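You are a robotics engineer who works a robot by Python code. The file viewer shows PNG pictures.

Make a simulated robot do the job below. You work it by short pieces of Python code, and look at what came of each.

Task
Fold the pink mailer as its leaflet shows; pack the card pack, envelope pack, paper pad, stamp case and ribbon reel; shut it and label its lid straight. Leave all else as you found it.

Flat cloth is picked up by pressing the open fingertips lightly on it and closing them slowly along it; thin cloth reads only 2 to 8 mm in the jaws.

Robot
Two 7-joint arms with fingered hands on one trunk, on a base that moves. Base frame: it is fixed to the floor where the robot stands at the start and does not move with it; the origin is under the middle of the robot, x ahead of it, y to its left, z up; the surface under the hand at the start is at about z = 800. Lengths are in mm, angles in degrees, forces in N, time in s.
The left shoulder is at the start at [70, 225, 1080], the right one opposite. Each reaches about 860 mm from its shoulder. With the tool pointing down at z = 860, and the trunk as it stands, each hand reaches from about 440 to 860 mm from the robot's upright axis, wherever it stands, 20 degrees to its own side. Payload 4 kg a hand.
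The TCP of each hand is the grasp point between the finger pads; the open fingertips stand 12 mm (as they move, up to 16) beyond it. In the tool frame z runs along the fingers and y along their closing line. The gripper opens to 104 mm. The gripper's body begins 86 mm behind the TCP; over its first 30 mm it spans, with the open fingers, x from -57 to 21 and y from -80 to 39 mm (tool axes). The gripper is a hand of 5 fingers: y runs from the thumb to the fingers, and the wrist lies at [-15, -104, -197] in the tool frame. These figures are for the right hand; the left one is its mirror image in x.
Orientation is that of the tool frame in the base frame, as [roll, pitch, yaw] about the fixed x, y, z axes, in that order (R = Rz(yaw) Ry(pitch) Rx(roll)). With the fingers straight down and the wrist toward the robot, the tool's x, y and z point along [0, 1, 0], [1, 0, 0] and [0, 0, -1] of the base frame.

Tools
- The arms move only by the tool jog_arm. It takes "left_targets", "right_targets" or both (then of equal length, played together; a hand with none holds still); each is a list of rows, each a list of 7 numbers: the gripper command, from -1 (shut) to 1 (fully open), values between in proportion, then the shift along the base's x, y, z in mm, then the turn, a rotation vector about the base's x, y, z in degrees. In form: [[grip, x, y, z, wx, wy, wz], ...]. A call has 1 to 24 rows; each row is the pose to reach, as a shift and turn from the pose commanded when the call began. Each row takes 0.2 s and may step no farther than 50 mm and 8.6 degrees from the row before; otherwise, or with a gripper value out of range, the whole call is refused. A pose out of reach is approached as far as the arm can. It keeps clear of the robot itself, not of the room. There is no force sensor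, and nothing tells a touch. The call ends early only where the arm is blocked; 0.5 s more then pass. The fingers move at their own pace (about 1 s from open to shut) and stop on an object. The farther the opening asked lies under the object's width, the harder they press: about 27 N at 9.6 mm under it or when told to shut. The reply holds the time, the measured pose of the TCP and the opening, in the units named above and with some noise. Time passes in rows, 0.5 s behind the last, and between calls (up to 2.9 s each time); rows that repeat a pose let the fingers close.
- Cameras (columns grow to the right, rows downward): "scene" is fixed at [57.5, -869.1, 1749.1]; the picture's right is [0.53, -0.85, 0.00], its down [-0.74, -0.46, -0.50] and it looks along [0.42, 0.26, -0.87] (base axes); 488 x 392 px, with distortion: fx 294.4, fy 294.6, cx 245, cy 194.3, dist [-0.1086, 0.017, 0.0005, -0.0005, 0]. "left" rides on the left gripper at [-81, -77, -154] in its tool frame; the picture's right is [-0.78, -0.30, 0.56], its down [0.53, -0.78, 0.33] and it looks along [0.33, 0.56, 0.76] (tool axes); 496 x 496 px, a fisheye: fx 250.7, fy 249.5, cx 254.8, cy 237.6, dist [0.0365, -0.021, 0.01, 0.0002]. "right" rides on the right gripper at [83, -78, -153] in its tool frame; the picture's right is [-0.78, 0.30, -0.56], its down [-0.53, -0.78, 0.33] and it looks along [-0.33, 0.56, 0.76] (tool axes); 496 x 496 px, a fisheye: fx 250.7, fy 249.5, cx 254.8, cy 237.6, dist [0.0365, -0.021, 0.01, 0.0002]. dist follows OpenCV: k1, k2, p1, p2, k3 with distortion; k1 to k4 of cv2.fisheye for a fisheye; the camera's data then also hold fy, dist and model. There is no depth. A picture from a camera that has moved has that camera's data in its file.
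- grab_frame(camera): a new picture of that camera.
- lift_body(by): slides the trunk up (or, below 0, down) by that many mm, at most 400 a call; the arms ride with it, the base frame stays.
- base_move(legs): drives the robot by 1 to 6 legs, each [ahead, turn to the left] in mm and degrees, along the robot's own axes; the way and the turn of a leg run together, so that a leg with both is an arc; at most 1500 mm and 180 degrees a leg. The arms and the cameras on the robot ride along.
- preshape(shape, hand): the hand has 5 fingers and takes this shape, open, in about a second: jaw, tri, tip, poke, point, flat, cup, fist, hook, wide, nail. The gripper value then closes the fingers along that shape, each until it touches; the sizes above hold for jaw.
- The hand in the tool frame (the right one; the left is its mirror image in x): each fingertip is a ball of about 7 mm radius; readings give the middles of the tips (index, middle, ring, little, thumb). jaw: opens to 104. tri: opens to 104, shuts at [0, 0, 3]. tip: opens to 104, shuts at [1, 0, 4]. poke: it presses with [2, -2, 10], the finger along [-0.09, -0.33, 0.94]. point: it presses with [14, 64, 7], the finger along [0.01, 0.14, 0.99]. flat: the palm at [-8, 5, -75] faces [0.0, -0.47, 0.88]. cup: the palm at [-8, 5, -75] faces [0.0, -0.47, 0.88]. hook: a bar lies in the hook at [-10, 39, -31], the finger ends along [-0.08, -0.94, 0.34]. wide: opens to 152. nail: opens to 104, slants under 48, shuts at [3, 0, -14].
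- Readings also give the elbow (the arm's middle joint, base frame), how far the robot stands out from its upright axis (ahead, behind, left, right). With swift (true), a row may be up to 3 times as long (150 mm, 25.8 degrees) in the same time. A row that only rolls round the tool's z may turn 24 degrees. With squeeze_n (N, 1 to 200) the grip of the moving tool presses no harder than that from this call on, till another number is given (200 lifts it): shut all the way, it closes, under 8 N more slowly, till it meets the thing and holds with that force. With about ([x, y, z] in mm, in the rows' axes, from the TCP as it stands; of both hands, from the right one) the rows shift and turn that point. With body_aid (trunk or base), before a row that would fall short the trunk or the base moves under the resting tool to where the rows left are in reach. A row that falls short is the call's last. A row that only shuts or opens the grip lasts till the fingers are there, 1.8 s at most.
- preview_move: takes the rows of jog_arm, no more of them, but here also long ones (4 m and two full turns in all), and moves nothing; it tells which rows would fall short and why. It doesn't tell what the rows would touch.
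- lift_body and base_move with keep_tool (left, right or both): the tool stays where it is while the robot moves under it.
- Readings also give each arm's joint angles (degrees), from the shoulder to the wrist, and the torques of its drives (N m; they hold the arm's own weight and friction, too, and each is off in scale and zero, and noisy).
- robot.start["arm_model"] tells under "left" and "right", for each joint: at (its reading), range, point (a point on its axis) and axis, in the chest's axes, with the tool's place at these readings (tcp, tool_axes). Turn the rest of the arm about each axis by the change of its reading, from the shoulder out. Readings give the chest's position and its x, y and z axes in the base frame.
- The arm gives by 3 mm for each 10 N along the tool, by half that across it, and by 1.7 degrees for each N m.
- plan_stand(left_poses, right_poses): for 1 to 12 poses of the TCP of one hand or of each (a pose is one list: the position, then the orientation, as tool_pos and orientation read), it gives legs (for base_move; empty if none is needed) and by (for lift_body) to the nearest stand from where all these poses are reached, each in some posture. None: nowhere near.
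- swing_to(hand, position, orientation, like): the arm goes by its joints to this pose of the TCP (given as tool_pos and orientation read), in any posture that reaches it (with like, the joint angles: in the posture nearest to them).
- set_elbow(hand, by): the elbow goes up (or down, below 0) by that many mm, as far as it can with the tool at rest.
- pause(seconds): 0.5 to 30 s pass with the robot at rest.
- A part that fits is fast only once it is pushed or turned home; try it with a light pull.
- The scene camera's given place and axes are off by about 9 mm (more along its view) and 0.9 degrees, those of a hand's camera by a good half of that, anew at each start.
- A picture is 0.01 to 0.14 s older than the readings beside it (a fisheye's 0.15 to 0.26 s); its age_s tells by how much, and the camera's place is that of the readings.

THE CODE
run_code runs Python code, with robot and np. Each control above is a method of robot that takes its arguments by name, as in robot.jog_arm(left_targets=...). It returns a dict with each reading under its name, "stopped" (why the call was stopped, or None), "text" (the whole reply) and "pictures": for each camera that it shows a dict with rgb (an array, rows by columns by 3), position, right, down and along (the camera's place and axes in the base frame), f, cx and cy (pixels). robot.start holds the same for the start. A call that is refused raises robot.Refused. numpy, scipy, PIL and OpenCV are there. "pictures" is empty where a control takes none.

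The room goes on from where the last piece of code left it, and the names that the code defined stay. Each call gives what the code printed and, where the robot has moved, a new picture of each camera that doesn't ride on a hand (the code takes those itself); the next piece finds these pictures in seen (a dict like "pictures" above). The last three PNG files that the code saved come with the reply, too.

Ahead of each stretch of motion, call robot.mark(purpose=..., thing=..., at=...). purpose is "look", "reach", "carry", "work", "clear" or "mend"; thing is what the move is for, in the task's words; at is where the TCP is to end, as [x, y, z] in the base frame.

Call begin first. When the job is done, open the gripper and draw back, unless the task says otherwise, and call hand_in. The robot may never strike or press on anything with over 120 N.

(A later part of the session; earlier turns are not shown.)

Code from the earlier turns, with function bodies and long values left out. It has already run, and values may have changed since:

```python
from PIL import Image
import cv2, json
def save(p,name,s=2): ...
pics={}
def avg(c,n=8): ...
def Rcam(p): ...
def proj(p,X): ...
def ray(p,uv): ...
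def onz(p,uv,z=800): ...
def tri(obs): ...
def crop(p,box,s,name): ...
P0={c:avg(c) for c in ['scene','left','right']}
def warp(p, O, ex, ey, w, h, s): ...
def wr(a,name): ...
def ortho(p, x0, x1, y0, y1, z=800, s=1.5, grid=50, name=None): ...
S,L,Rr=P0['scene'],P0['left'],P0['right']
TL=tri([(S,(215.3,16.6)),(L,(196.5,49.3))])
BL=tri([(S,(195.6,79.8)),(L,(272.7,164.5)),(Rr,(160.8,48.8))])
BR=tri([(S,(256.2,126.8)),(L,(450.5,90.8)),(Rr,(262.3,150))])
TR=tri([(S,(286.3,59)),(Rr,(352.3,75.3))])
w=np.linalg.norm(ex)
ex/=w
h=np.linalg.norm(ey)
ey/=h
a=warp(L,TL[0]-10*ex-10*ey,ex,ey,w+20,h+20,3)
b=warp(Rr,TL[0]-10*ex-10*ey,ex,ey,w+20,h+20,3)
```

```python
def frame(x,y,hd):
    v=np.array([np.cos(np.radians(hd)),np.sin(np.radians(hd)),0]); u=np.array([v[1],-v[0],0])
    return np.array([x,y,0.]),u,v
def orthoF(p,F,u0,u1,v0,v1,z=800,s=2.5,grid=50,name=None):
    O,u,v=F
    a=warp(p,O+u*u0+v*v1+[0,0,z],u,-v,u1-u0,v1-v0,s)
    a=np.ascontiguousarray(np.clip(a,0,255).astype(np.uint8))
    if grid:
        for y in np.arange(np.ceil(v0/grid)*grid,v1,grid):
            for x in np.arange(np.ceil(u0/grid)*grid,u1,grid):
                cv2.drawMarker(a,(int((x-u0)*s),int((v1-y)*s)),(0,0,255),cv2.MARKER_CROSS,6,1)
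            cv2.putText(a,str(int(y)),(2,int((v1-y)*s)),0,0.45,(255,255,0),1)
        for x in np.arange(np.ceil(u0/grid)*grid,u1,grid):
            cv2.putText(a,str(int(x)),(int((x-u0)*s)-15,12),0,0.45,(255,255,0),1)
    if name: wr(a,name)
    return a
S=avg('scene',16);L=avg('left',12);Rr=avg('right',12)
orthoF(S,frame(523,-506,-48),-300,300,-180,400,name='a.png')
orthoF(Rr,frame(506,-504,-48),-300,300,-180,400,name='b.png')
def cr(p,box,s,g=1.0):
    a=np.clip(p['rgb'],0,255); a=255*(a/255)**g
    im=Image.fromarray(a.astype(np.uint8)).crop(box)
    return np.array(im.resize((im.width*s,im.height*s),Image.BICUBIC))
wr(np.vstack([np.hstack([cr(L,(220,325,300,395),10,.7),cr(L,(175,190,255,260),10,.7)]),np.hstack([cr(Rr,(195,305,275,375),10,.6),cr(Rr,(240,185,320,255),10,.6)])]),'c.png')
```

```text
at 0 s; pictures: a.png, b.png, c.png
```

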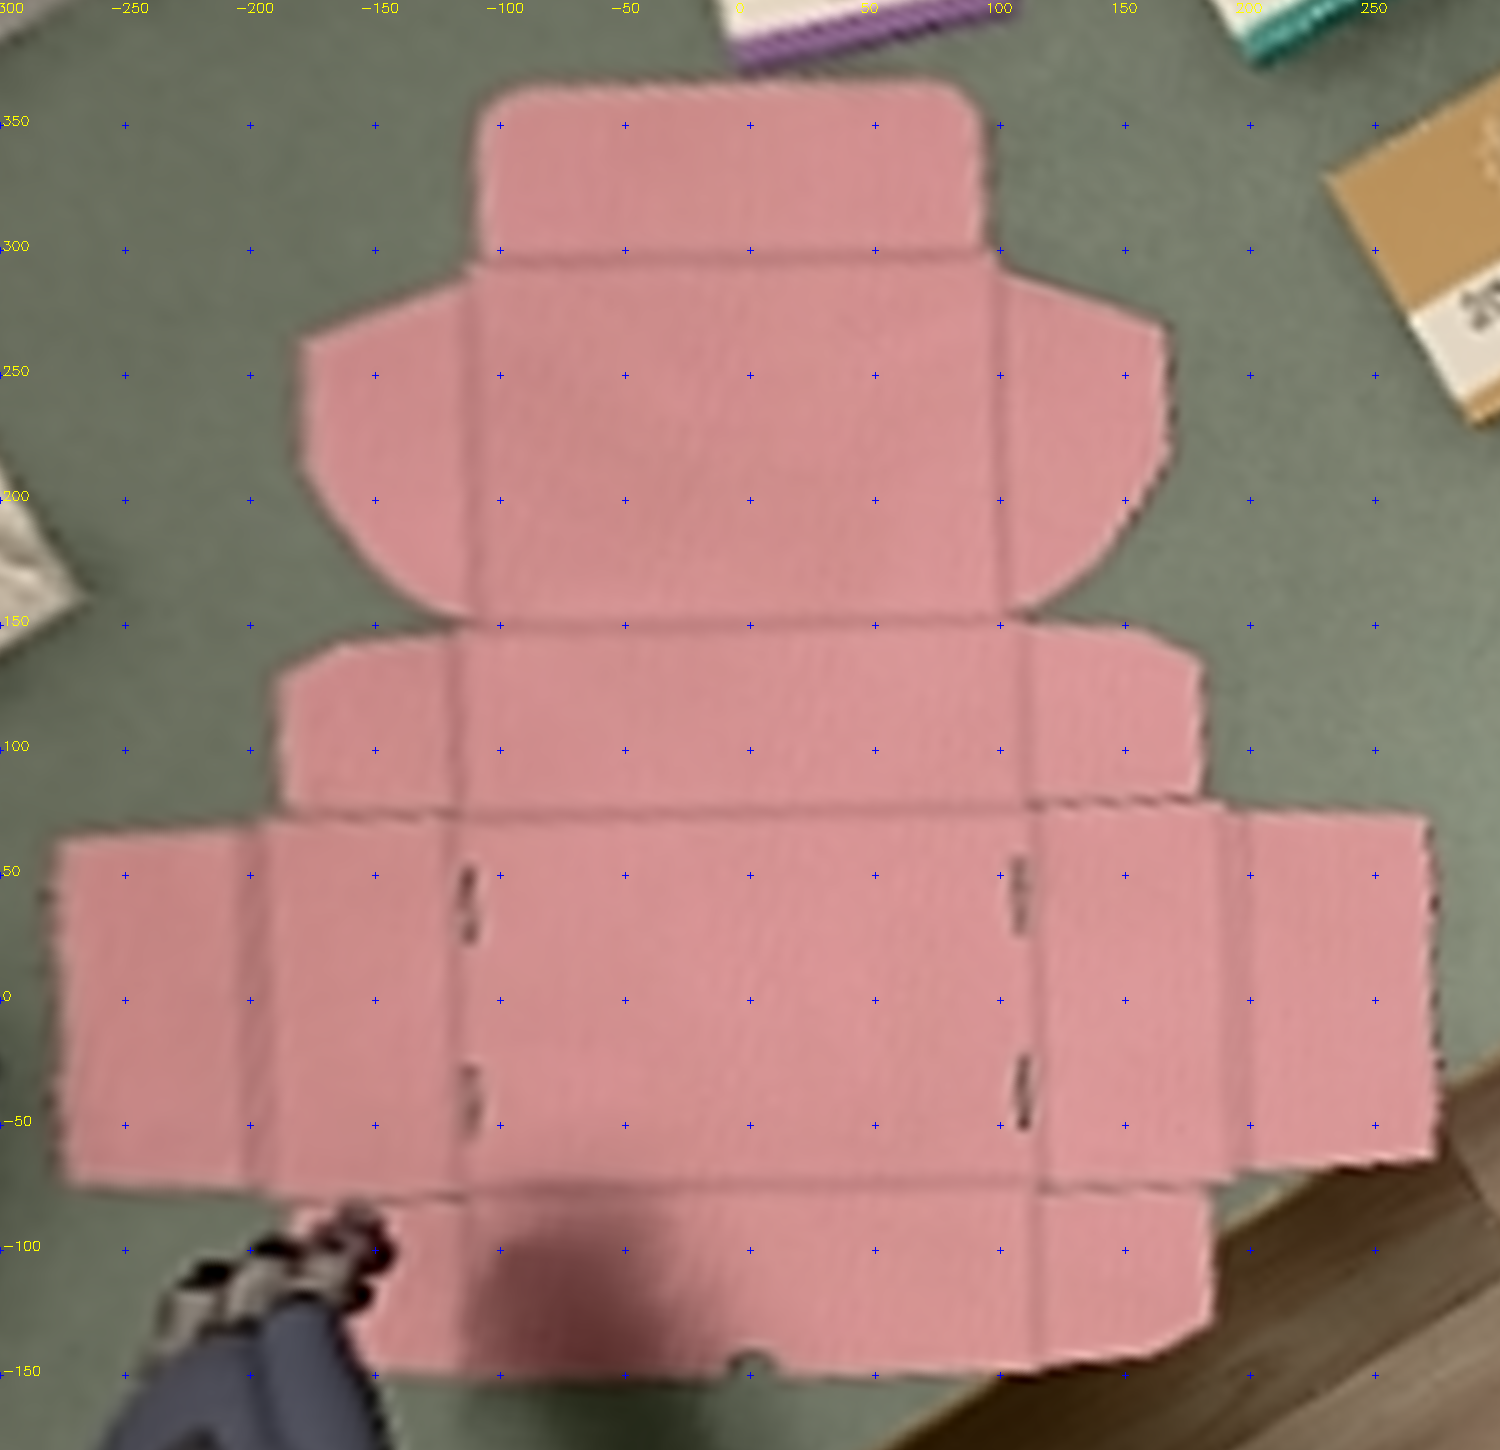

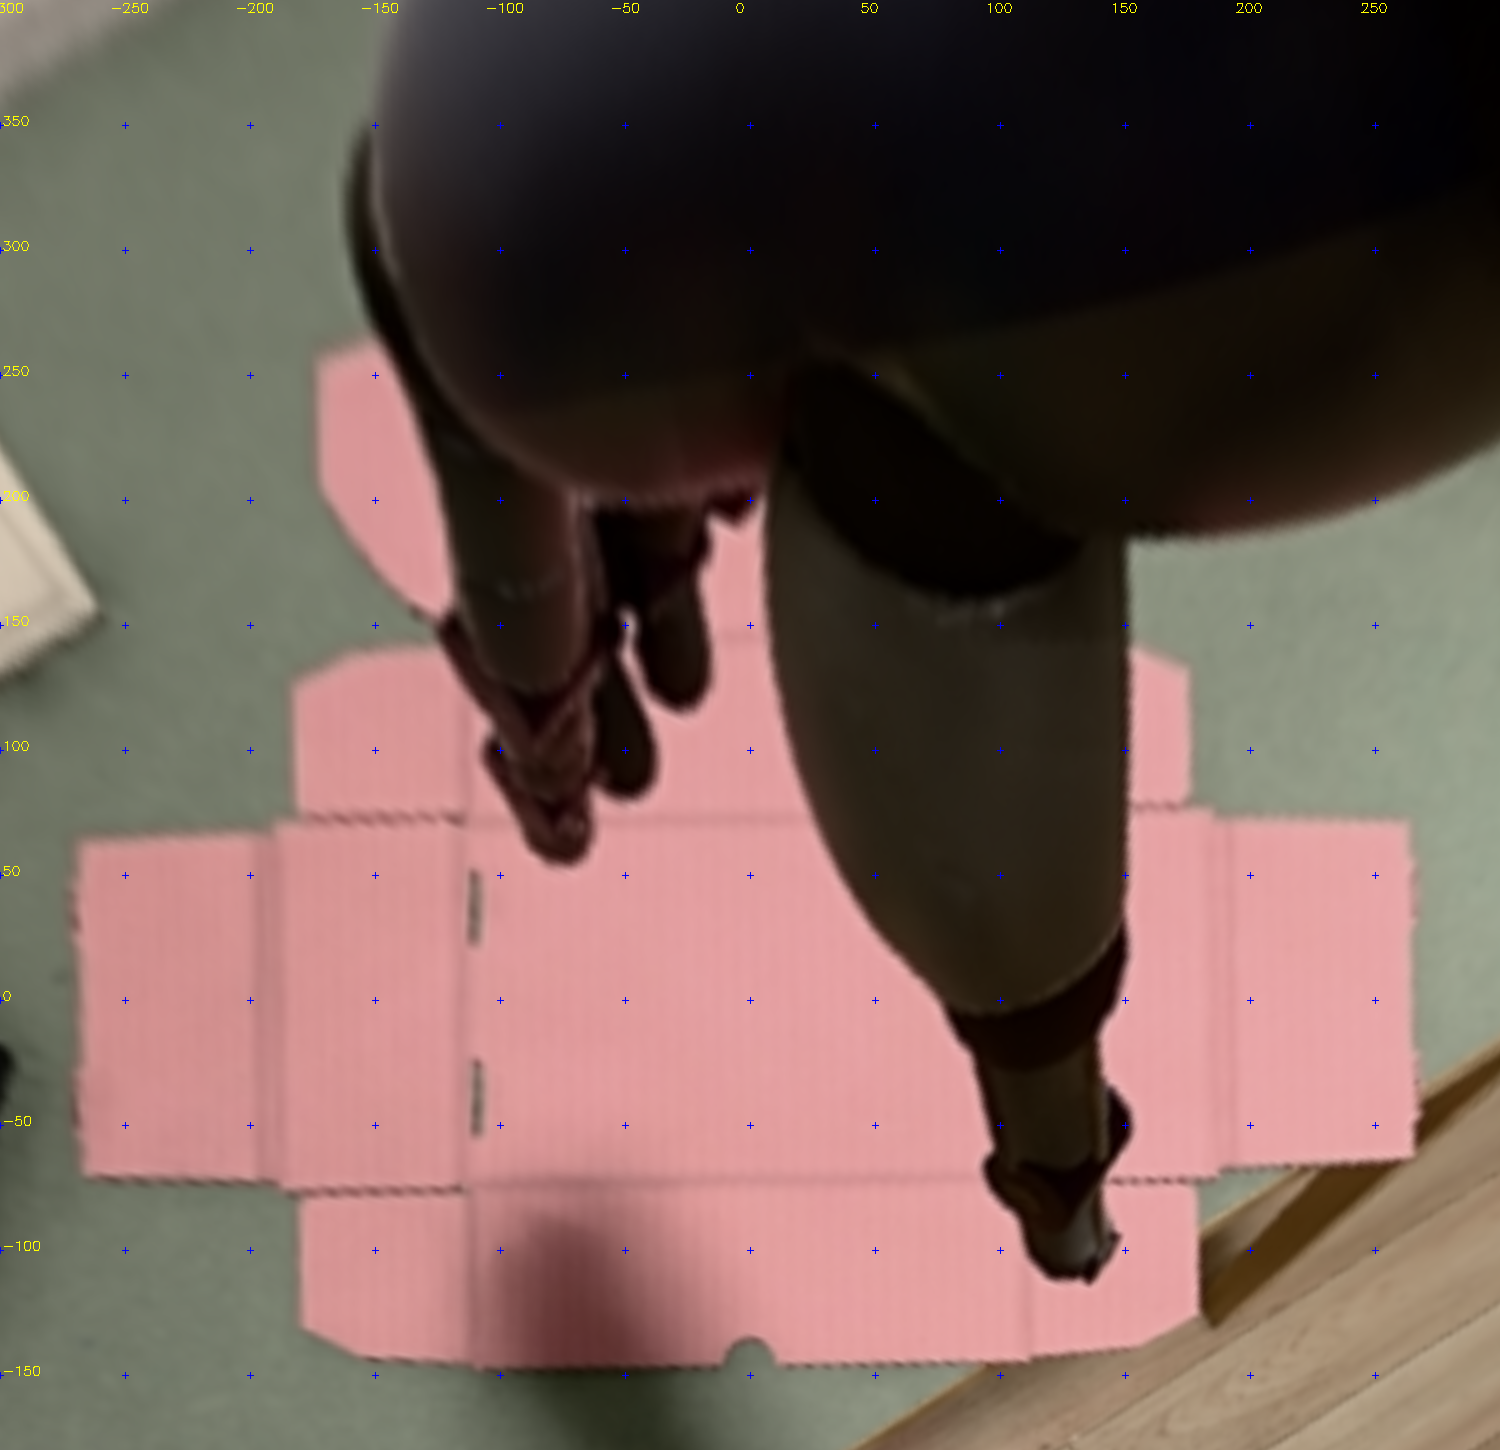

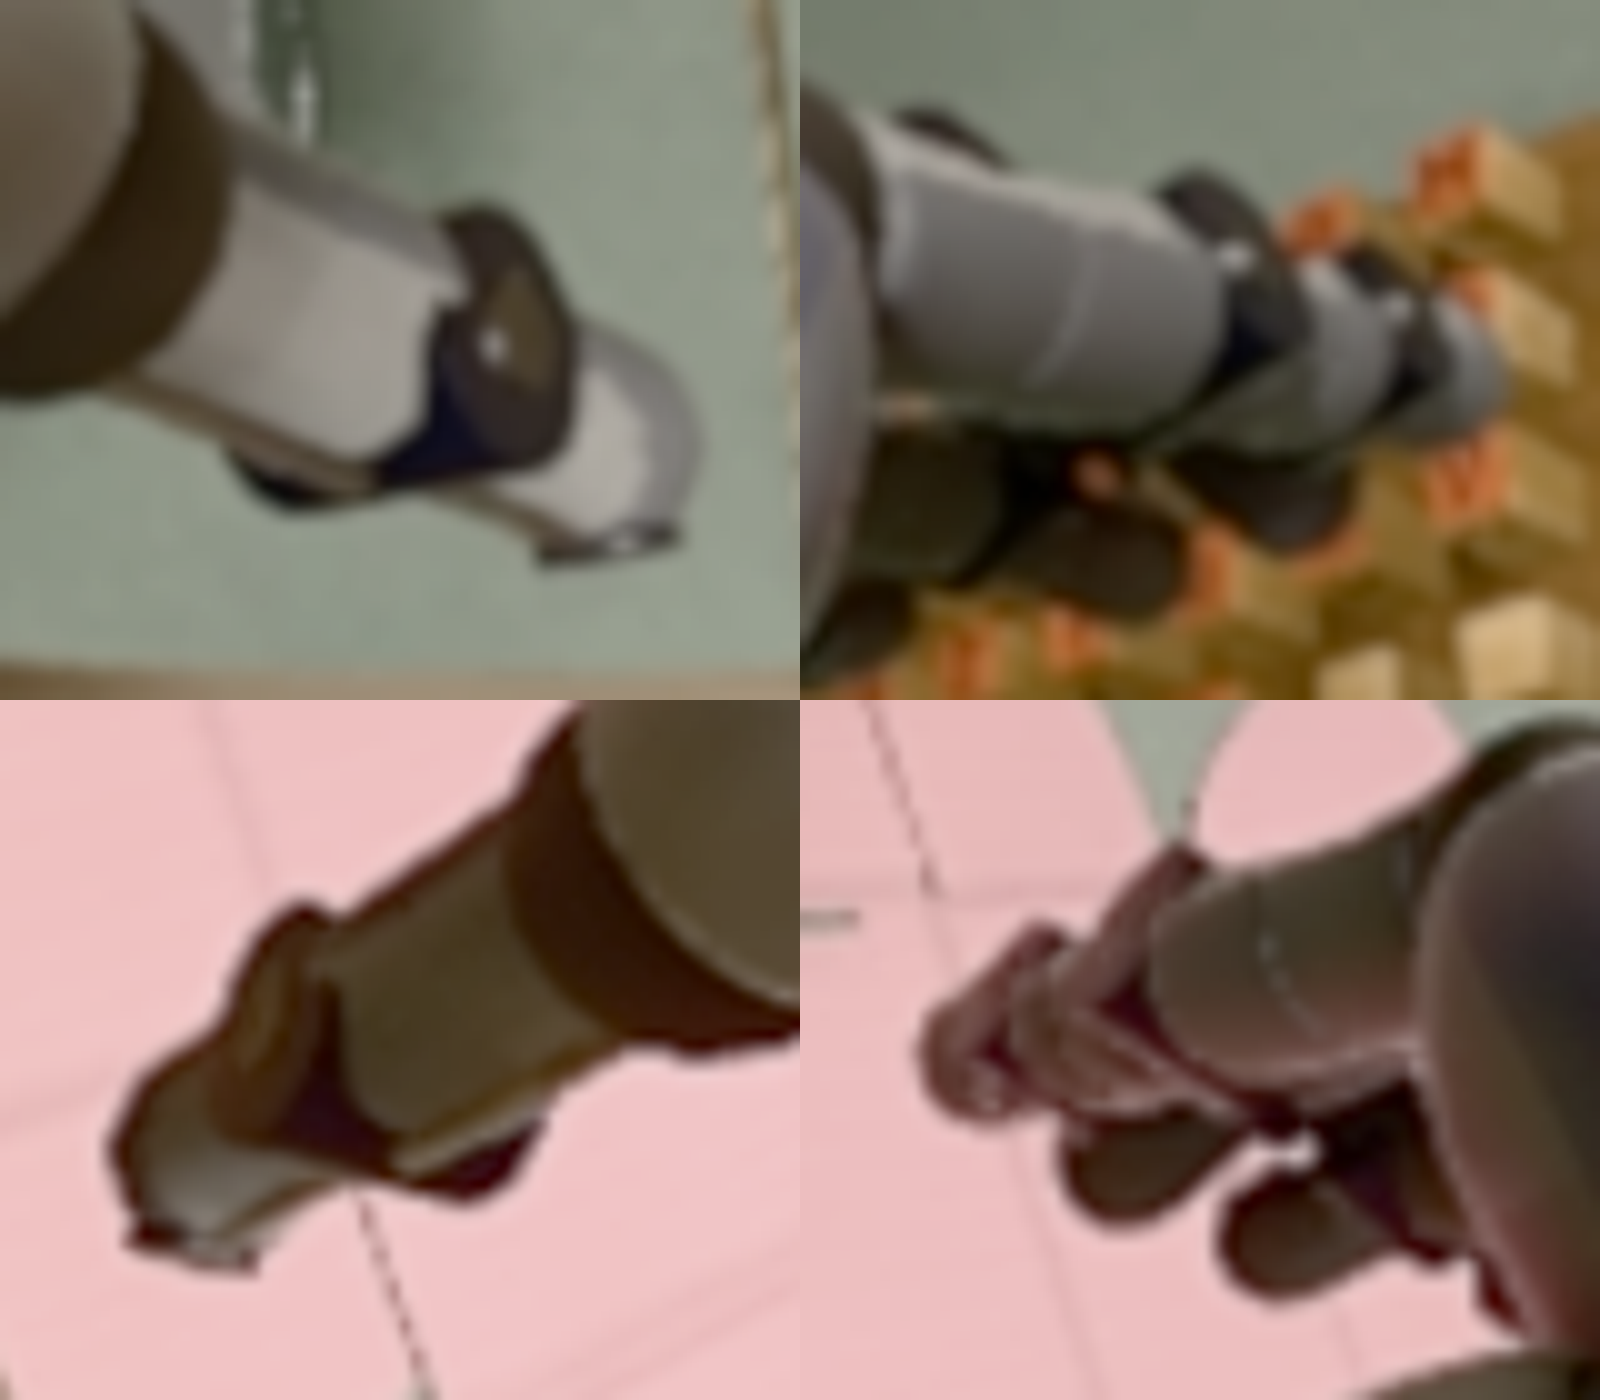

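```python
from scipy.spatial.transform import Rotation as Rot
from scipy.optimize import least_squares
def RT(r,h): return Rot.from_euler('xyz',r[h+'_orientation'],degrees=True).as_matrix()
def tipsW(r,h): return np.array(r[h+'_tool_pos'])+np.array(r[h+'_fingertips'])@RT(r,h).T
r=robot.grab_frame(camera='scene'); print(r.keys()); print(r['text'])
st=robot.start
def marks(p,box,s,pts,g=0.7,rad=7):
    a=np.ascontiguousarray(cr(p,box,s,g))
    for X in pts:
        uv=proj(p,X); d=np.linalg.norm(np.array(X)-p['position'])
        c=(int((uv[0]-box[0]+.5)*s),int((uv[1]-box[1]+.5)*s))
        cv2.circle(a,c,int(rad/d*p['f']*s),(0,255,0),1); cv2.circle(a,c,2,(0,255,0),-1)
    return a
tl=tipsW(st,'left');tr=tipsW(st,'right')
wr(np.vstack([np.hstack([marks(L,(220,325,300,395),10,tl),marks(L,(175,190,255,260),10,tl)]),np.hstack([marks(Rr,(195,305,275,375),10,tr),marks(Rr,(240,185,320,255),10,tr)])]),'c.png')
wr(np.hstack([marks(S,(95,40,165,110),12,tl),marks(S,(145,125,215,195),12,tr)]),'a.png')
```

```text
dict_keys(['stopped', 'text', 'taken', 'pictures'])
taken
at 0 s; pictures: c.png, a.png
```

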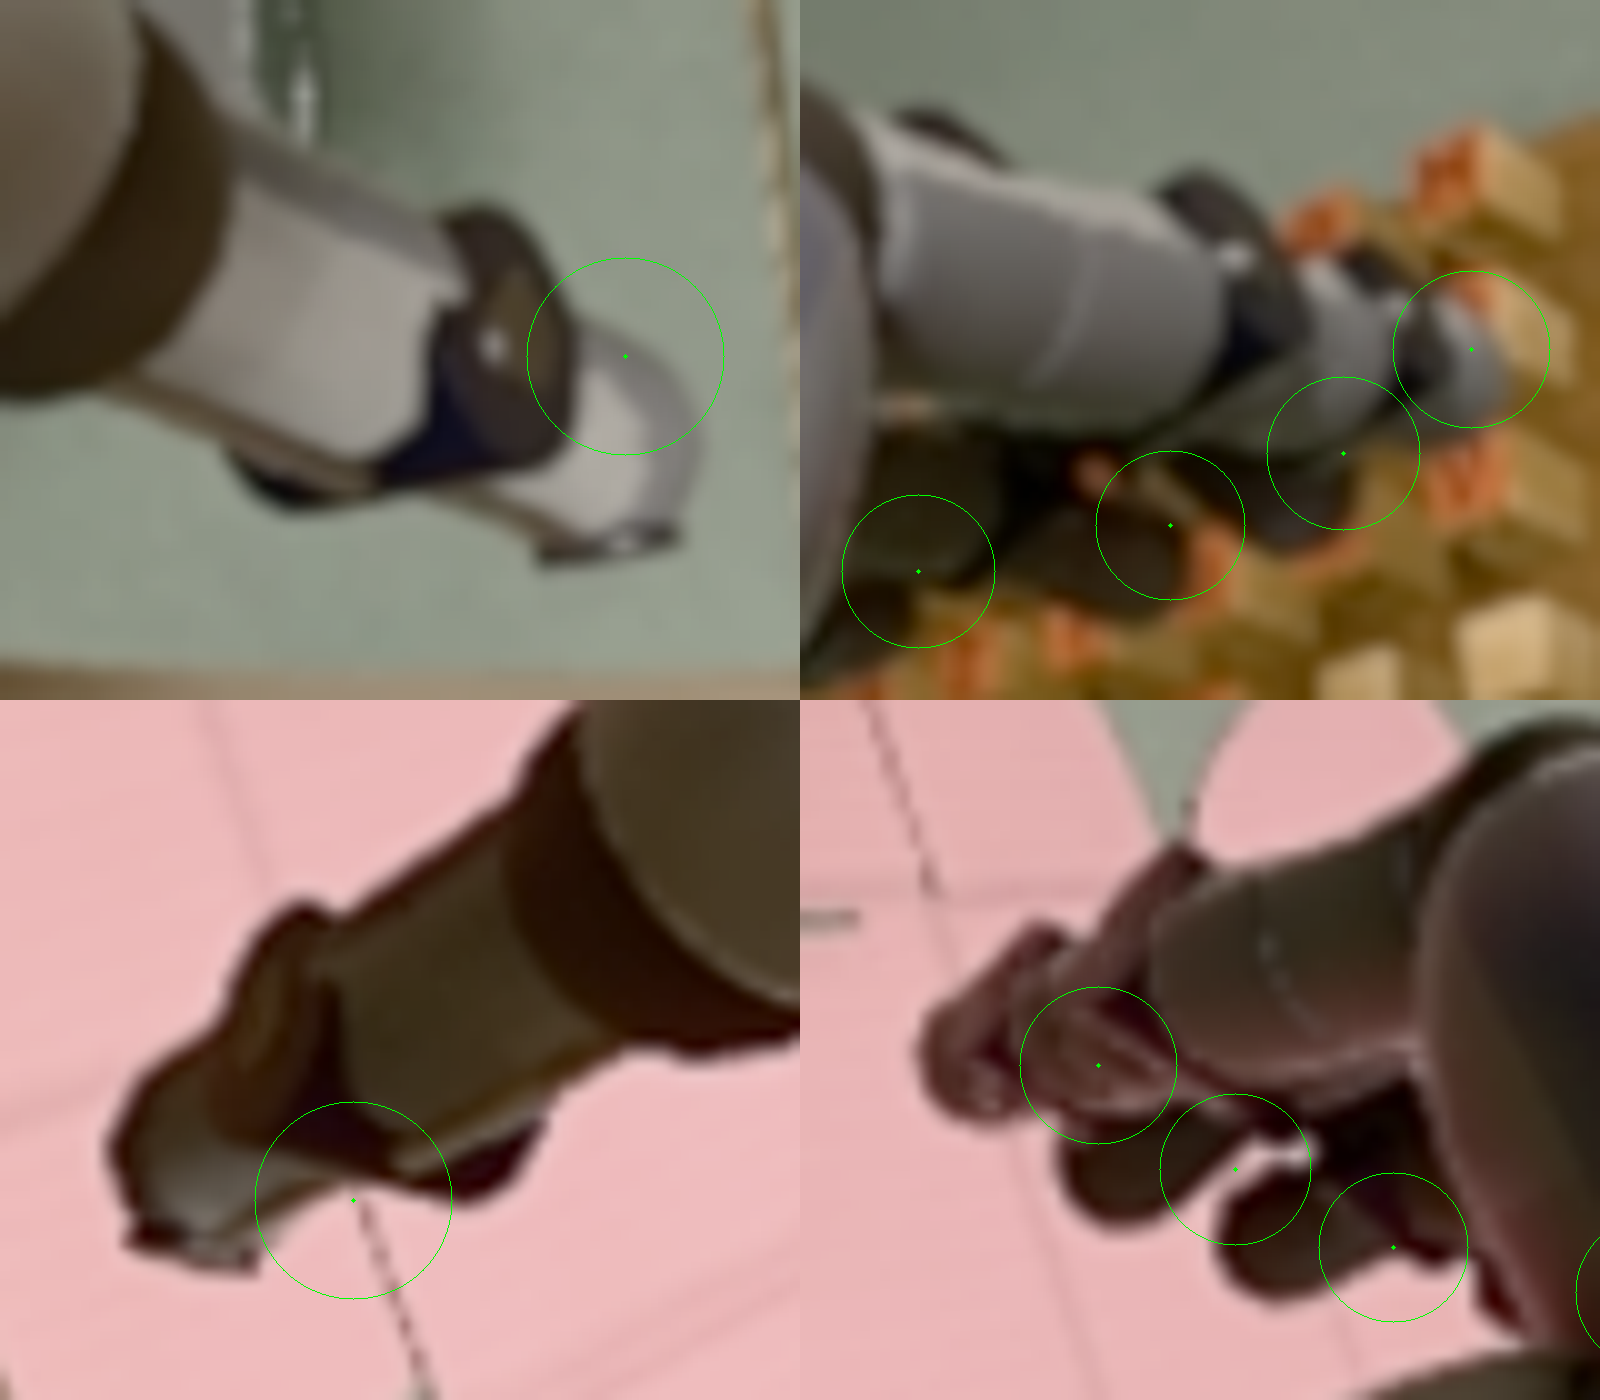

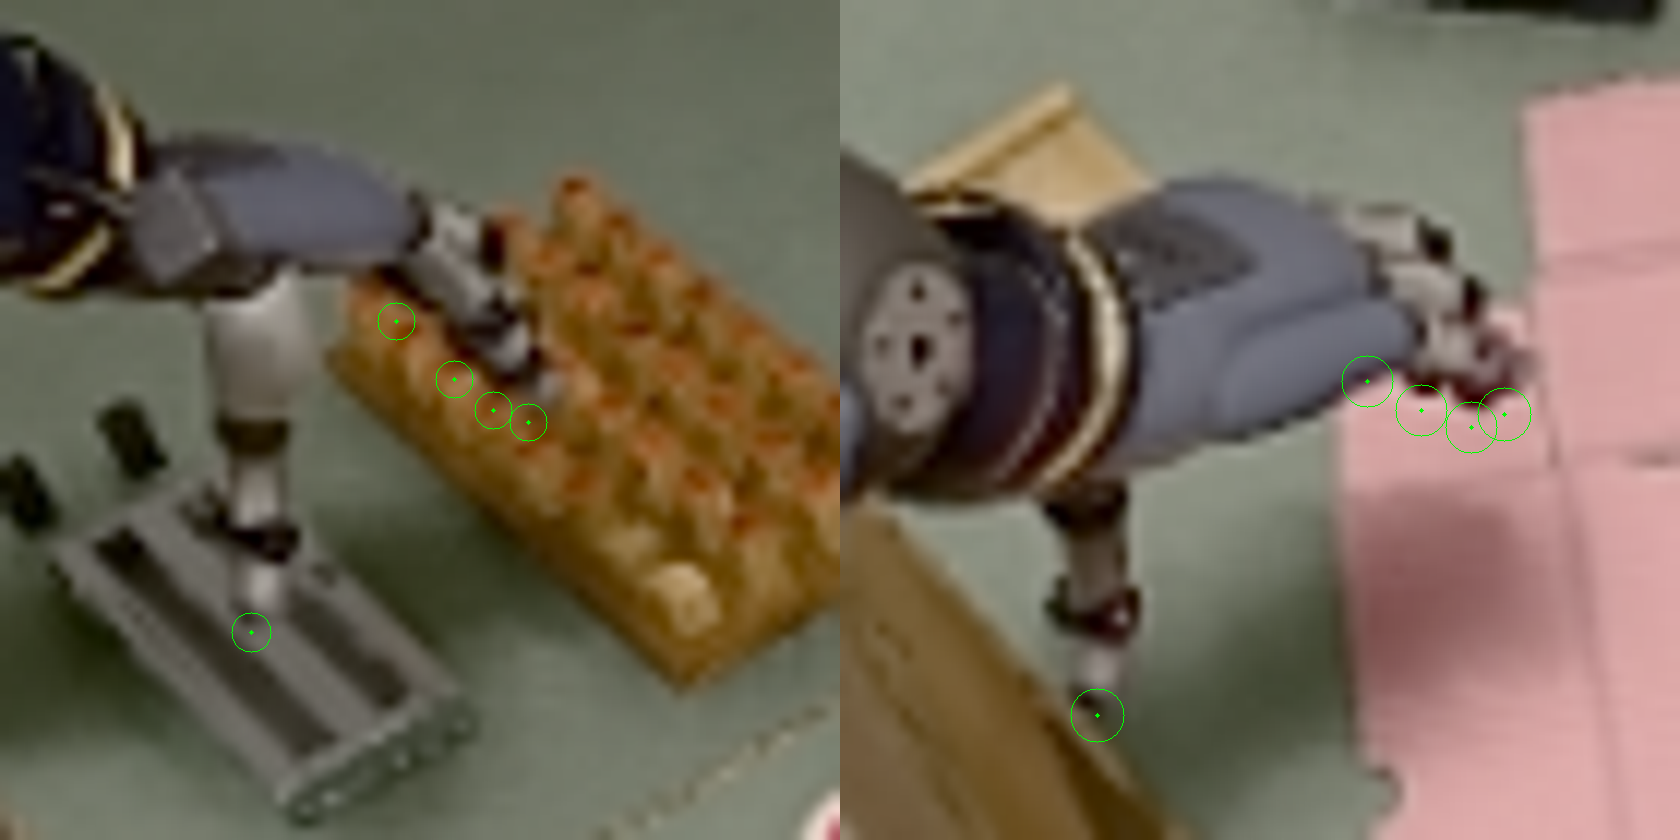

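```python
crop(L,(295,105,496,335),6,'a.png')
crop(Rr,(50,55,260,215),7,'b.png')
crop(S,(145,85,265,175),12,'c.png')
```

```text
at 0 s; pictures: a.png, b.png, c.png
```

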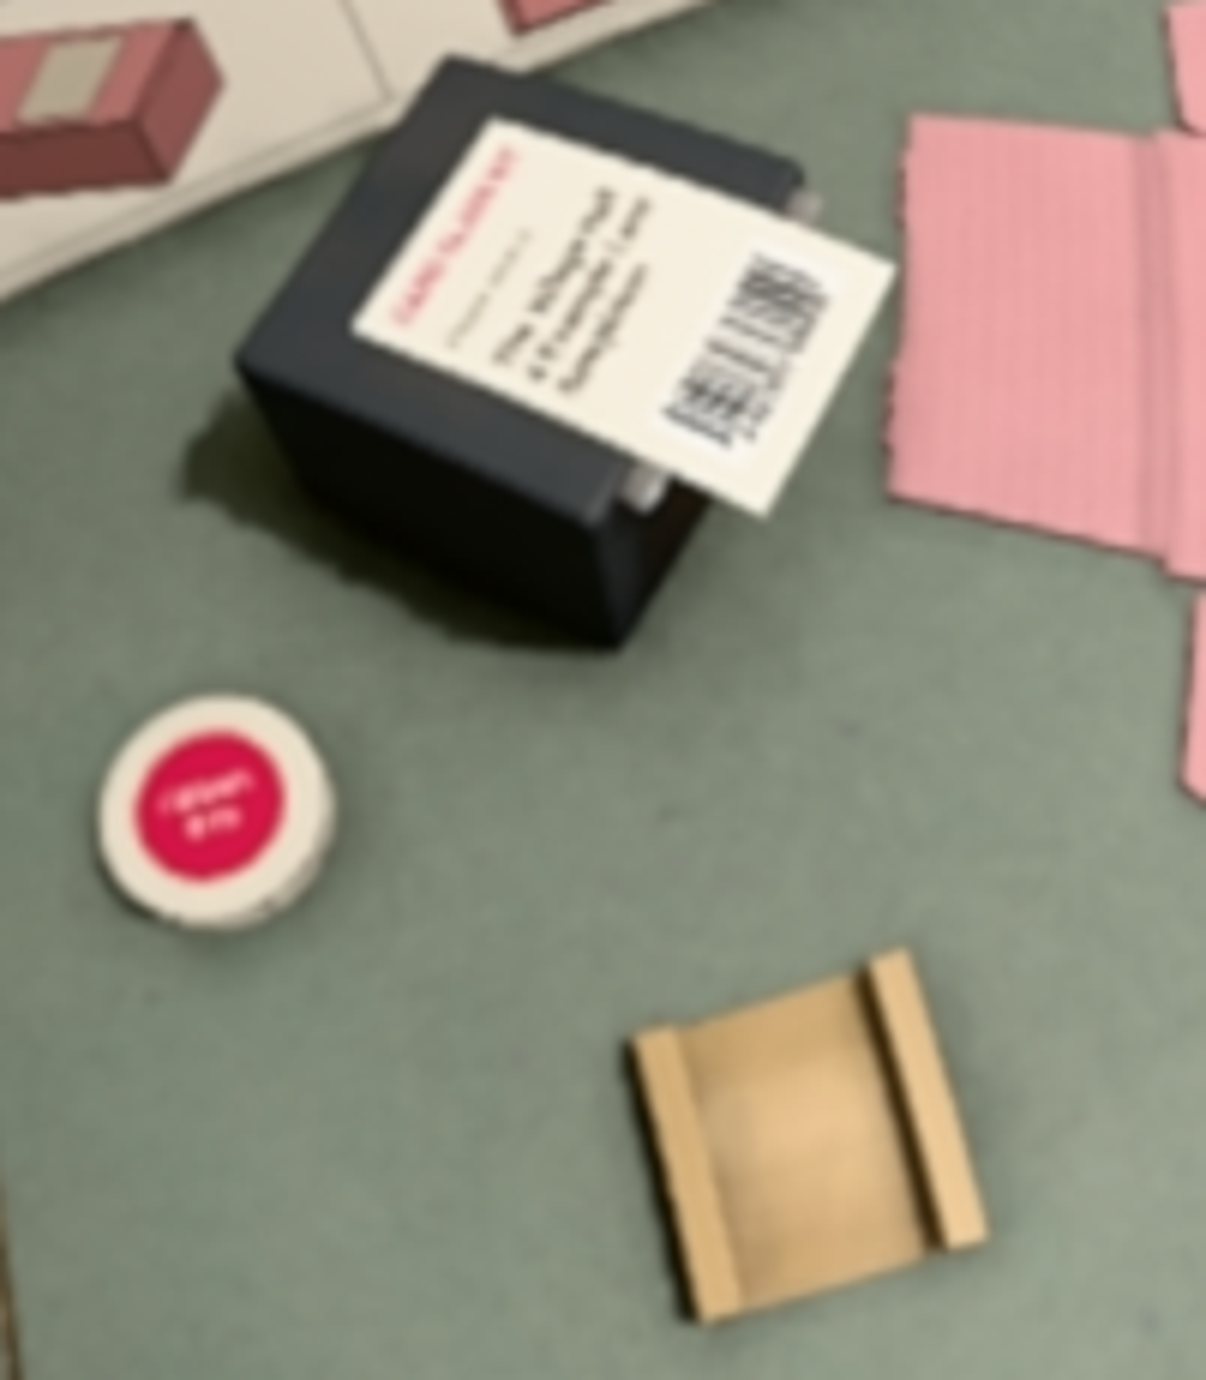

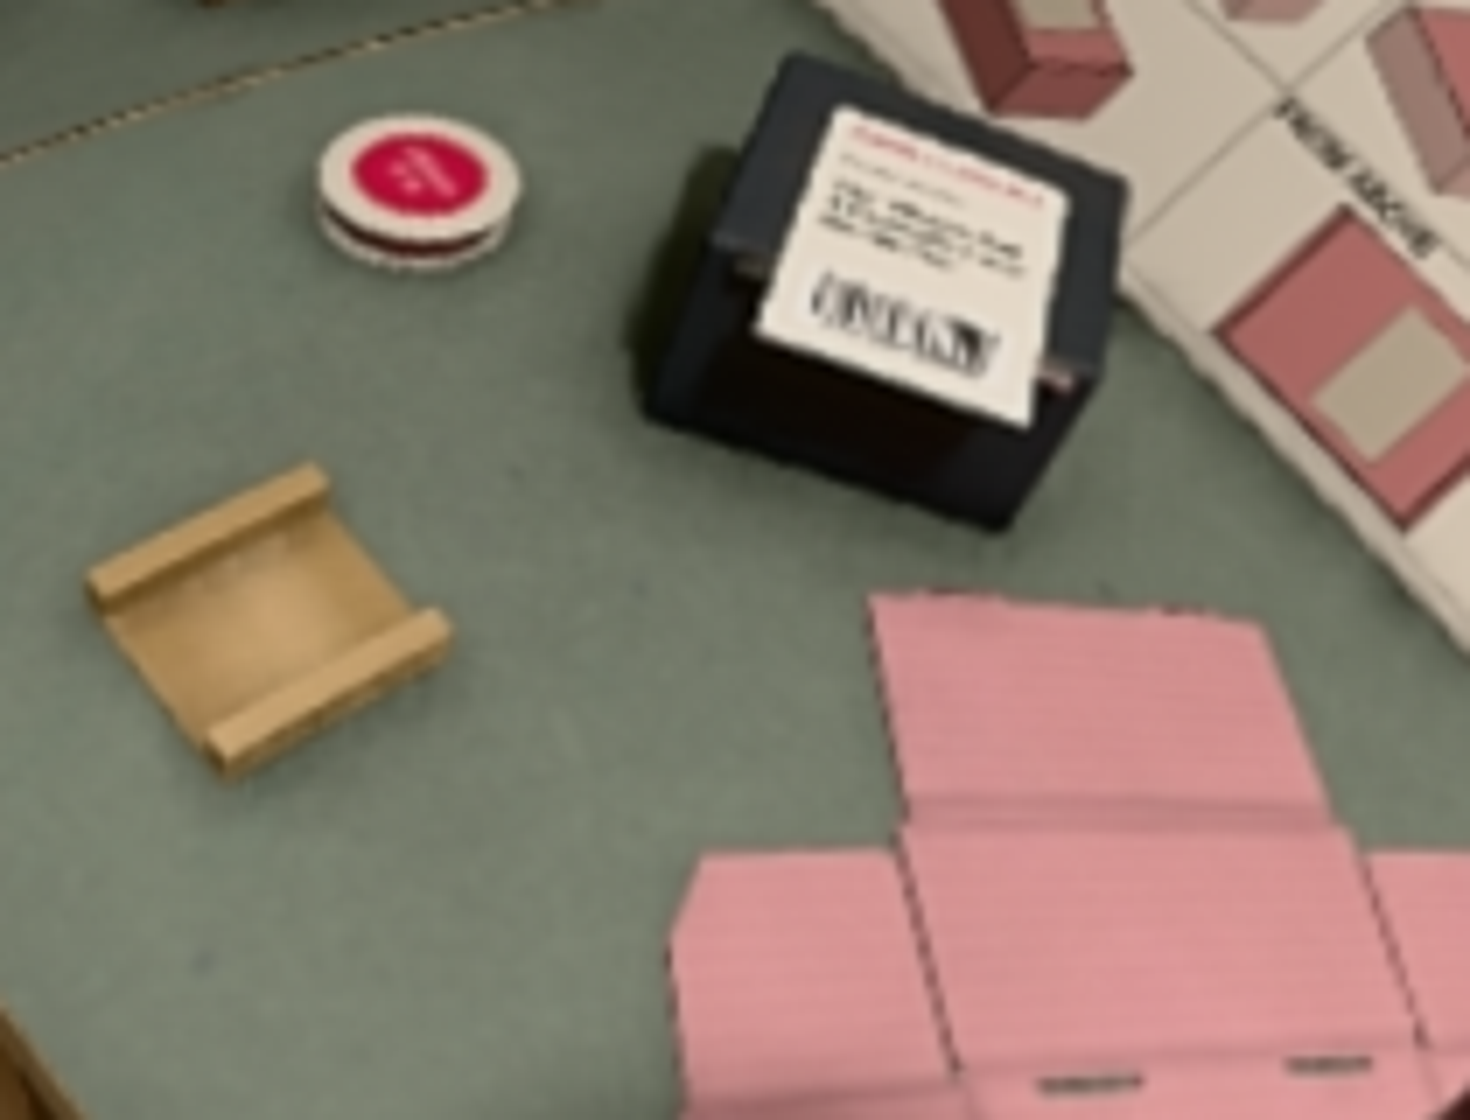

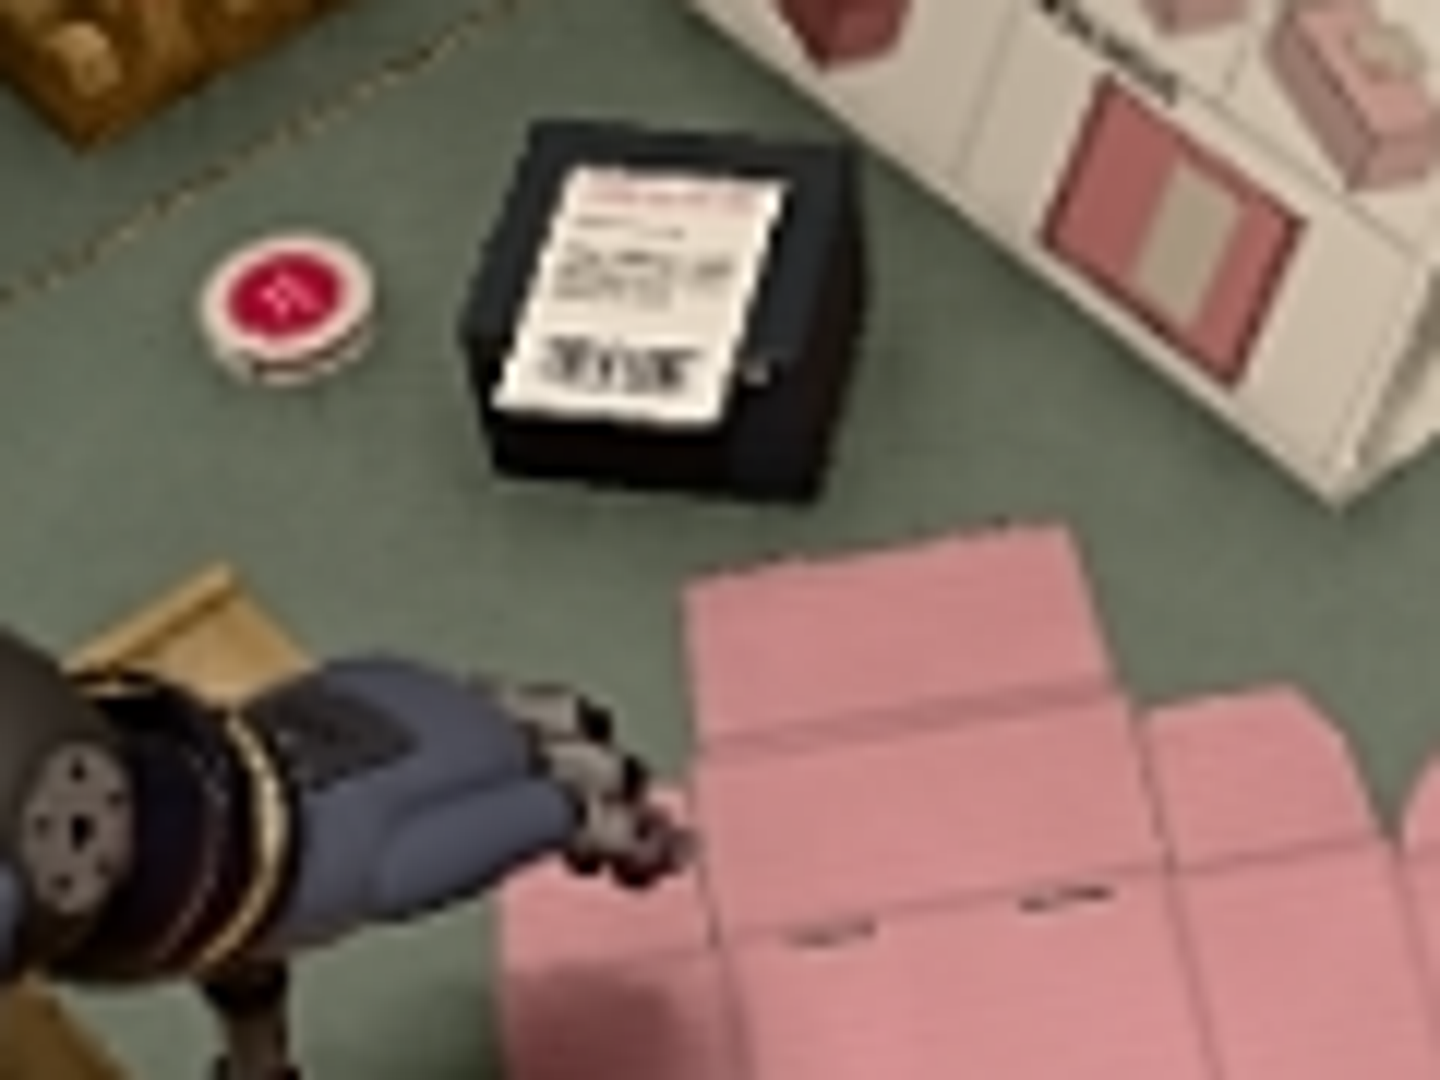

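```python
S['cam']='scene';L['cam']='left';Rr['cam']='right'
CAL={c:np.zeros(6) for c in ['scene','left','right']}
def corr(p,x=None):
    if p.get('corr'): p=p['raw']
    if x is None: x=CAL[p['cam']]
    R=Rcam(p); U,_,Vt=np.linalg.svd(R); R=U@Vt
    R2=Rot.from_rotvec(np.radians(x[3:])).as_matrix()@R
    q=dict(p); q['position']=np.array(p['position'])+x[:3]@R; q['right'],q['down'],q['along']=R2; q['corr']=True; q['raw']=p
    return q
def cpx(box,s,c): return np.array([box[0]+c[0]/s-.5,box[1]+c[1]/s-.5])
def opx(p,F,c,u0=-300,v1=400,s=2.5,z=800):
    O,u,v=F; return proj(p,O+u*(u0+c[0]/s)+v*(v1-c[1]/s)+[0,0,z])
OBS=[]  # (pic,name,uv,sigma)
KNOWN={}
Fs=frame(523,-506,-48);Fr=frame(506,-504,-48)
for n,c in dict(b_lif=(58,843),b_lin=(67,1183),b_rif=(1425,817),b_rin=(1436,1157),b_sLB=(468,905),b_sLF=(471,1102),b_sRB=(1020,896),b_sRF=(1023,1091),b_notch=(751,1351),b_lw=(302,343),b_rw=(1166,325),b_lbe=(277,678),b_rbe=(1202,660),b_rfe=(1213,1323),t_BR=(88,600)).items(): OBS.append((S,n,opx(S,Fs,c),0.5))
for n,c in dict(b_lif=(78,843),b_lin=(84,1175),b_rif=(1409,822),b_rin=(1415,1156),b_sLB=(474,907),b_sLF=(477,1098),b_notch=(749,1337),b_lw=(316,360),b_lbe=(292,688),b_rbe=(1189,668),b_rfe=(1199,1316),b_lfe=(302,1327),t_BR=(98,609)).items(): OBS.append((Rr,n,opx(Rr,Fr,c),0.6))
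for n,c in dict(b_lif=(911,113),b_lin=(890,492),lab1=(493,117),lab2=(350,327),lab3=(764,519),lab4=(897,266),reel=(210,806),w1=(634,1036),w2=(905,947),w3=(988,1239),w4=(700,1324),t_d1=(620,652),t_s1=(848,727),t_s2=(1150,1312)).items(): OBS.append((L,n,cpx((295,105),6,c),0.6))
for n,c in dict(lab2=(837,105),lab1=(1068,188),lab3=(753,331),lab4=(1030,426),reel=(420,174),w1=(311,462),w4=(86,577),t_d1=(643,412),t_d2=(1003,533),t_s1=(515,472),t_s2=(204,963)).items(): OBS.append((Rr,n,cpx((50,55),7,c),0.6))
for n,c in dict(lab2=(570,168),lab1=(787,183),lab3=(492,407),lab4=(718,424),reel=(286,294),w1=(222,564),t_d1=(492,472),t_d2=(818,502)).items(): OBS.append((S,n,cpx((145,85),12,c),0.5))
OBS+=[(S,'TL',np.array([215,16.3]),.7),(L,'TL',np.array([196,48.8]),.7),(S,'t_BL',np.array([195.3,79.5]),.7),(L,'t_BL',np.array([272.2,164.3]),.7),(Rr,'t_BL',np.array([160.4,48.5]),.7),(L,'t_BR',np.array([450.5,90.5]),.7),(S,'TR',np.array([286,58.7]),.7),(Rr,'TR',np.array([352,74.8]),.7)]
for i in range(5): KNOWN['fl%d'%i]=tl[i]; KNOWN['fr%d'%i]=tr[i]
for p,n,uv,sg in [(L,'fl4',(280,367.5),2),(L,'fl0',(237.7,226.7),1.5),(L,'fl1',(223,237.3),1.5),(L,'fl2',(206,244.5),1.5),(Rr,'fr4',(215.3,350.5),2),(Rr,'fr0',(258.7,219.5),1.5),(Rr,'fr1',(272,230),1.5),(Rr,'fr2',(288,237.3),1.5),(S,'fl4',(116.3,89.1),.8),(S,'fl0',(139.5,71.6),.8),(S,'fr4',(166.2,181.2),.8),(S,'fr1',(197.7,156.3),.8),(S,'fr0',(200.3,154.9),.8)]: OBS.append((p,n,np.array(uv),sg))
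PT={}; ZT=800.
def BA(verbose=True,zprior=(800,4)):
    global ZT
    names=sorted({o[1] for o in OBS if o[1] not in KNOWN})
    for n in names:
        if n not in PT:
            ob=[(corr(o[0]),o[2]) for o in OBS if o[1]==n]
            PT[n]=onz(*ob[0])[0] if n[:2] in('b_','t_') else tri(ob)[0]
    cams=['scene','left','right']
    x0=np.r_[np.concatenate([CAL[c] for c in cams]),ZT,np.concatenate([PT[n] for n in names])]
    groups={}
    for o in OBS: groups.setdefault(id(o[0]),[]).append(o)
    def f(x,full=False):
        cal={c:x[6*i:6*i+6] for i,c in enumerate(cams)}; zt=x[18]; P=dict(zip(names,x[19:].reshape(-1,3))); P.update(KNOWN)
        res=[];det=[]
        for g in groups.values():
            q=corr(g[0][0],cal[g[0][0]['cam']])
            e=proj(q,np.array([P[o[1]] for o in g]))-np.array([o[2] for o in g])
            res.append((e/np.array([o[3] for o in g])[:,None]).ravel()); det+=[(o[0]['cam'],o[1],ee.round(1)) for o,ee in zip(g,e)]
        res.append(cal['scene']/[5,5,8,.55,.55,.55]); res+= [cal[c]/[3.5,3.5,5,.35,.35,.35] for c in cams[1:]]
        res.append([(zt-zprior[0])/zprior[1]])
        res.append([(P[n][2]-zt-(2 if n[0]=='b' else 0))/(0.7 if n[0]=='b' else 1.5) for n in names if n[:2] in('b_','t_')])
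        return det if full else np.concatenate(res)
    s=least_squares(f,x0,loss='soft_l1',f_scale=2)
    for i,c in enumerate(cams): CAL[c]=s.x[6*i:6*i+6]
    ZT=s.x[18]; PT.update(zip(names,s.x[19:].reshape(-1,3)))
    C=np.sqrt(np.diag(np.linalg.inv(s.jac.T@s.jac)))
    print({c:CAL[c].round(2) for c in cams},ZT,C[:19].round(2),s.cost,len(s.fun))
    if verbose: print([d for d in f(s.x,True) if np.abs(d[2]).max()>0.9])
BA()
np.set_printoptions(precision=1,suppress=True,linewidth=160)
for n in PT: print(n,PT[n])
```

```text
code7:51: RuntimeWarning: invalid value encountered in sqrt
  C=np.sqrt(np.diag(np.linalg.inv(s.jac.T@s.jac)))
{'scene': array([-6.18,  1.22,  4.11,  0.38, -0.01,  0.11]), 'left': array([ 2.01, -2.64,  6.58,  0.12, -0.39, -0.16]), 'right': array([ 9.11,  2.25, -6.5 , -0.29,  0.01,  0.31])} 805.9821023256467 [4.26 3.45 5.28 0.2  0.23 0.19 1.25 1.16 1.83 0.24 0.28 0.19 1.11 1.15
 1.64 0.2  0.21 0.15 2.43] 136.47147032448436 204
[('scene', 'fr4', array([1.4, 0.4])), ('scene', 'fr1', array([-3. , -0.2])), ('scene', 'fr0', array([-10.1,  -1.2])), ('right', 't_s1', array([12.7,  1.5])), ('right', 'fr4', array([ 1.7, -2.2])), ('right', 'fr2', array([0.2, 1. ])), ('left', 't_s1', array([-1.1,  1.2])), ('left', 'fl4', array([-1.4,  0.1])), ('left', 'fl1', array([ 1.1, -0. ]))]
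TL [1059.   -88.6 1066.8]
TR [ 950.  -487.7 1066.5]
b_lbe [ 728.4 -479.   807.9]
b_lfe [ 550.5 -291.5  808. ]
b_lif [ 749.8 -374.3  807.9]
b_lin [ 657.7 -276.4  807.7]
b_lw [ 810.2 -583.2  807.9]
b_notch [ 414.9 -409.2  808.1]
b_rbe [ 465.9 -727.8  808. ]
b_rfe [ 287.3 -537.5  808. ]
b_rif [ 358.9 -741.1  808.1]
b_rin [ 266.4 -643.9  807.9]
b_rw [ 564.5 -816.3  808. ]
b_sLB [ 613.9 -463.   807.9]
b_sLF [ 560.9 -406.9  808. ]
b_sRB [ 456.4 -611.   808. ]
b_sRF [ 404.  -554.8  808. ]
lab1 [ 778.4 -241.8  879.3]
lab2 [ 747.9 -172.3  878. ]
lab3 [ 643.3 -218.4  876.2]
lab4 [ 675.1 -289.   876.4]
reel [689.5 -72.  815.3]
t_BL [919.7 -48.7 806.1]
t_BR [ 807.7 -450.8  806.4]
t_d1 [ 665.3 -187.1  806.9]
t_d2 [ 713.8 -293.2  805.8]
t_s1 [ 603.3 -211.5  842. ]
t_s2 [ 453.6 -212.3  803.7]
w1 [ 577.6 -135.3  813. ]
w2 [ 569.3 -221.4  736.6]
w3 [ 509.8 -111.2 1178.9]
w4 [ 510.8 -116.6  811.2]
at 0 s; pictures: none, as the robot has not moved
```

```python
OBS=[o for o in OBS if o[1] not in('t_s1','w2','w3') and not(o[0] is S and o[1] in('fr0','fr1'))]
OBS+=[(S,'fr2',np.array([197.7,156.3]),.8),(S,'fr3',np.array([200.3,154.9]),1)]
for k in('t_s1','w2','w3'): PT.pop(k)
BA()
for n in PT: print(n,PT[n])
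```

```text
{'scene': array([ 0.1,  5.3, -1.8,  0.3,  0.1,  0.2]), 'left': array([ 2.6, -3.2,  7.5,  0.2, -0.2, -0. ]), 'right': array([ 9.2,  2.2, -5.5, -0.2,  0. ,  0.4])} 800.5088802223413 [3.4 3.7 5.  0.2 0.2 0.2 1.2 1.2 1.8 0.2 0.3 0.2 1.1 1.1 1.5 0.2 0.2 0.1 2.1] 16.93704194086527 195
[('right', 'fr4', array([ 1.2, -2. ])), ('left', 'fl4', array([-1.8,  1.1])), ('left', 'fl1', array([1.1, 0.1]))]
TL [1066.   -86.5 1065.2]
TR [ 957.2 -489.6 1063.7]
b_lbe [ 733.3 -481.2  802.4]
b_lfe [ 553.4 -291.5  802.5]
b_lif [ 754.5 -375.6  802.6]
b_lin [ 661.2 -276.9  802.4]
b_lw [ 816.  -586.5  802.5]
b_notch [ 416.4 -410.8  802.6]
b_rbe [ 468.2 -733.4  802.5]
b_rfe [ 287.3 -540.9  802.5]
b_rif [ 360.  -747.   802.6]
b_rin [ 266.2 -648.8  802.5]
b_rw [ 567.9 -822.3  802.5]
b_sLB [ 617.6 -465.1  802.5]
b_sLF [ 564.1 -408.3  802.5]
b_sRB [ 458.3 -615.2  802.5]
b_sRF [ 405.4 -558.6  802.5]
lab1 [ 782.4 -241.8  875.5]
lab2 [ 751.4 -171.8  874.3]
lab3 [ 645.7 -218.5  873. ]
lab4 [ 678.1 -289.5  872.9]
reel [692.3 -70.7 811.1]
t_BL [926.1 -46.  800.6]
t_BR [ 813.2 -452.7  801.1]
t_d1 [ 668.5 -186.8  801.9]
t_d2 [ 718.3 -293.3  800.3]
t_s2 [ 454.8 -212.6  799.5]
w1 [ 579.3 -134.9  809.4]
w4 [ 511.9 -116.4  808.2]
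at 0 s; pictures: none, as the robot has not moved
```

```python
c=(PT['b_sLB']+PT['b_sLF']+PT['b_sRB']+PT['b_sRF'])/4
uu=(PT['b_rif']+PT['b_rin']-PT['b_lif']-PT['b_lin'])/2; print(c,np.linalg.norm(uu),np.degrees(np.arctan2(uu[1],uu[0]))+90)
F0=frame(c[0],c[1],np.degrees(np.arctan2(uu[1],uu[0]))+90)
for n in PT:
    d=PT[n]-F0[0]; print(n,np.array([d@F0[1],d@F0[2]]),end='; ')
orthoF(corr(S),F0,-300,300,-180,400,z=802.5,name='a.png')
orthoF(corr(Rr),F0,-300,0,-180,180,z=802.5,s=4,grid=20,name='b.png')
ortho(corr(S),200,900,-1200,-700,z=815,s=2.2,name='c.png')
```

```text
[ 511.4 -511.8  802.5] 542.1938086657415 -46.72624972691719
TL [-695.3   70.5]; TR [-339.9  289.5]; b_lbe [-182.6  129.8]; b_lfe [-181.7 -131.6]; b_lif [-270.4   67.5]; b_lin [-270.1  -68.3]; b_lw [-170.6  263.2]; b_notch [  -0.1 -138.6]; b_rbe [183.3 131.7]; b_rfe [ 183.1 -132.4]; b_rif [271.5  67.5]; b_rin [272.4 -68.3]; b_rw [171.7 264.8]; b_sLB [-109.4   38.8]; b_sLF [-109.3  -39.2]; b_sRB [109.5  39. ]; b_sRF [109.2 -38.6]; lab1 [-382.5  -10.8]; lab2 [-407.9  -83. ]; lab3 [-298.9 -121.4]; lab4 [-273.8  -47.5]; reel [-434.1 -197.1]; t_BL [-621.3  -54.8]; t_BR [-260.3  163.9]; t_d1 [-337.2 -128.9]; t_d2 [-300.4  -17.3]; t_s2 [-163.9 -256.7]; w1 [-307.8 -227.8]; w4 [-271.5 -287.6];
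at 0 s; pictures: a.png, b.png, c.png
```

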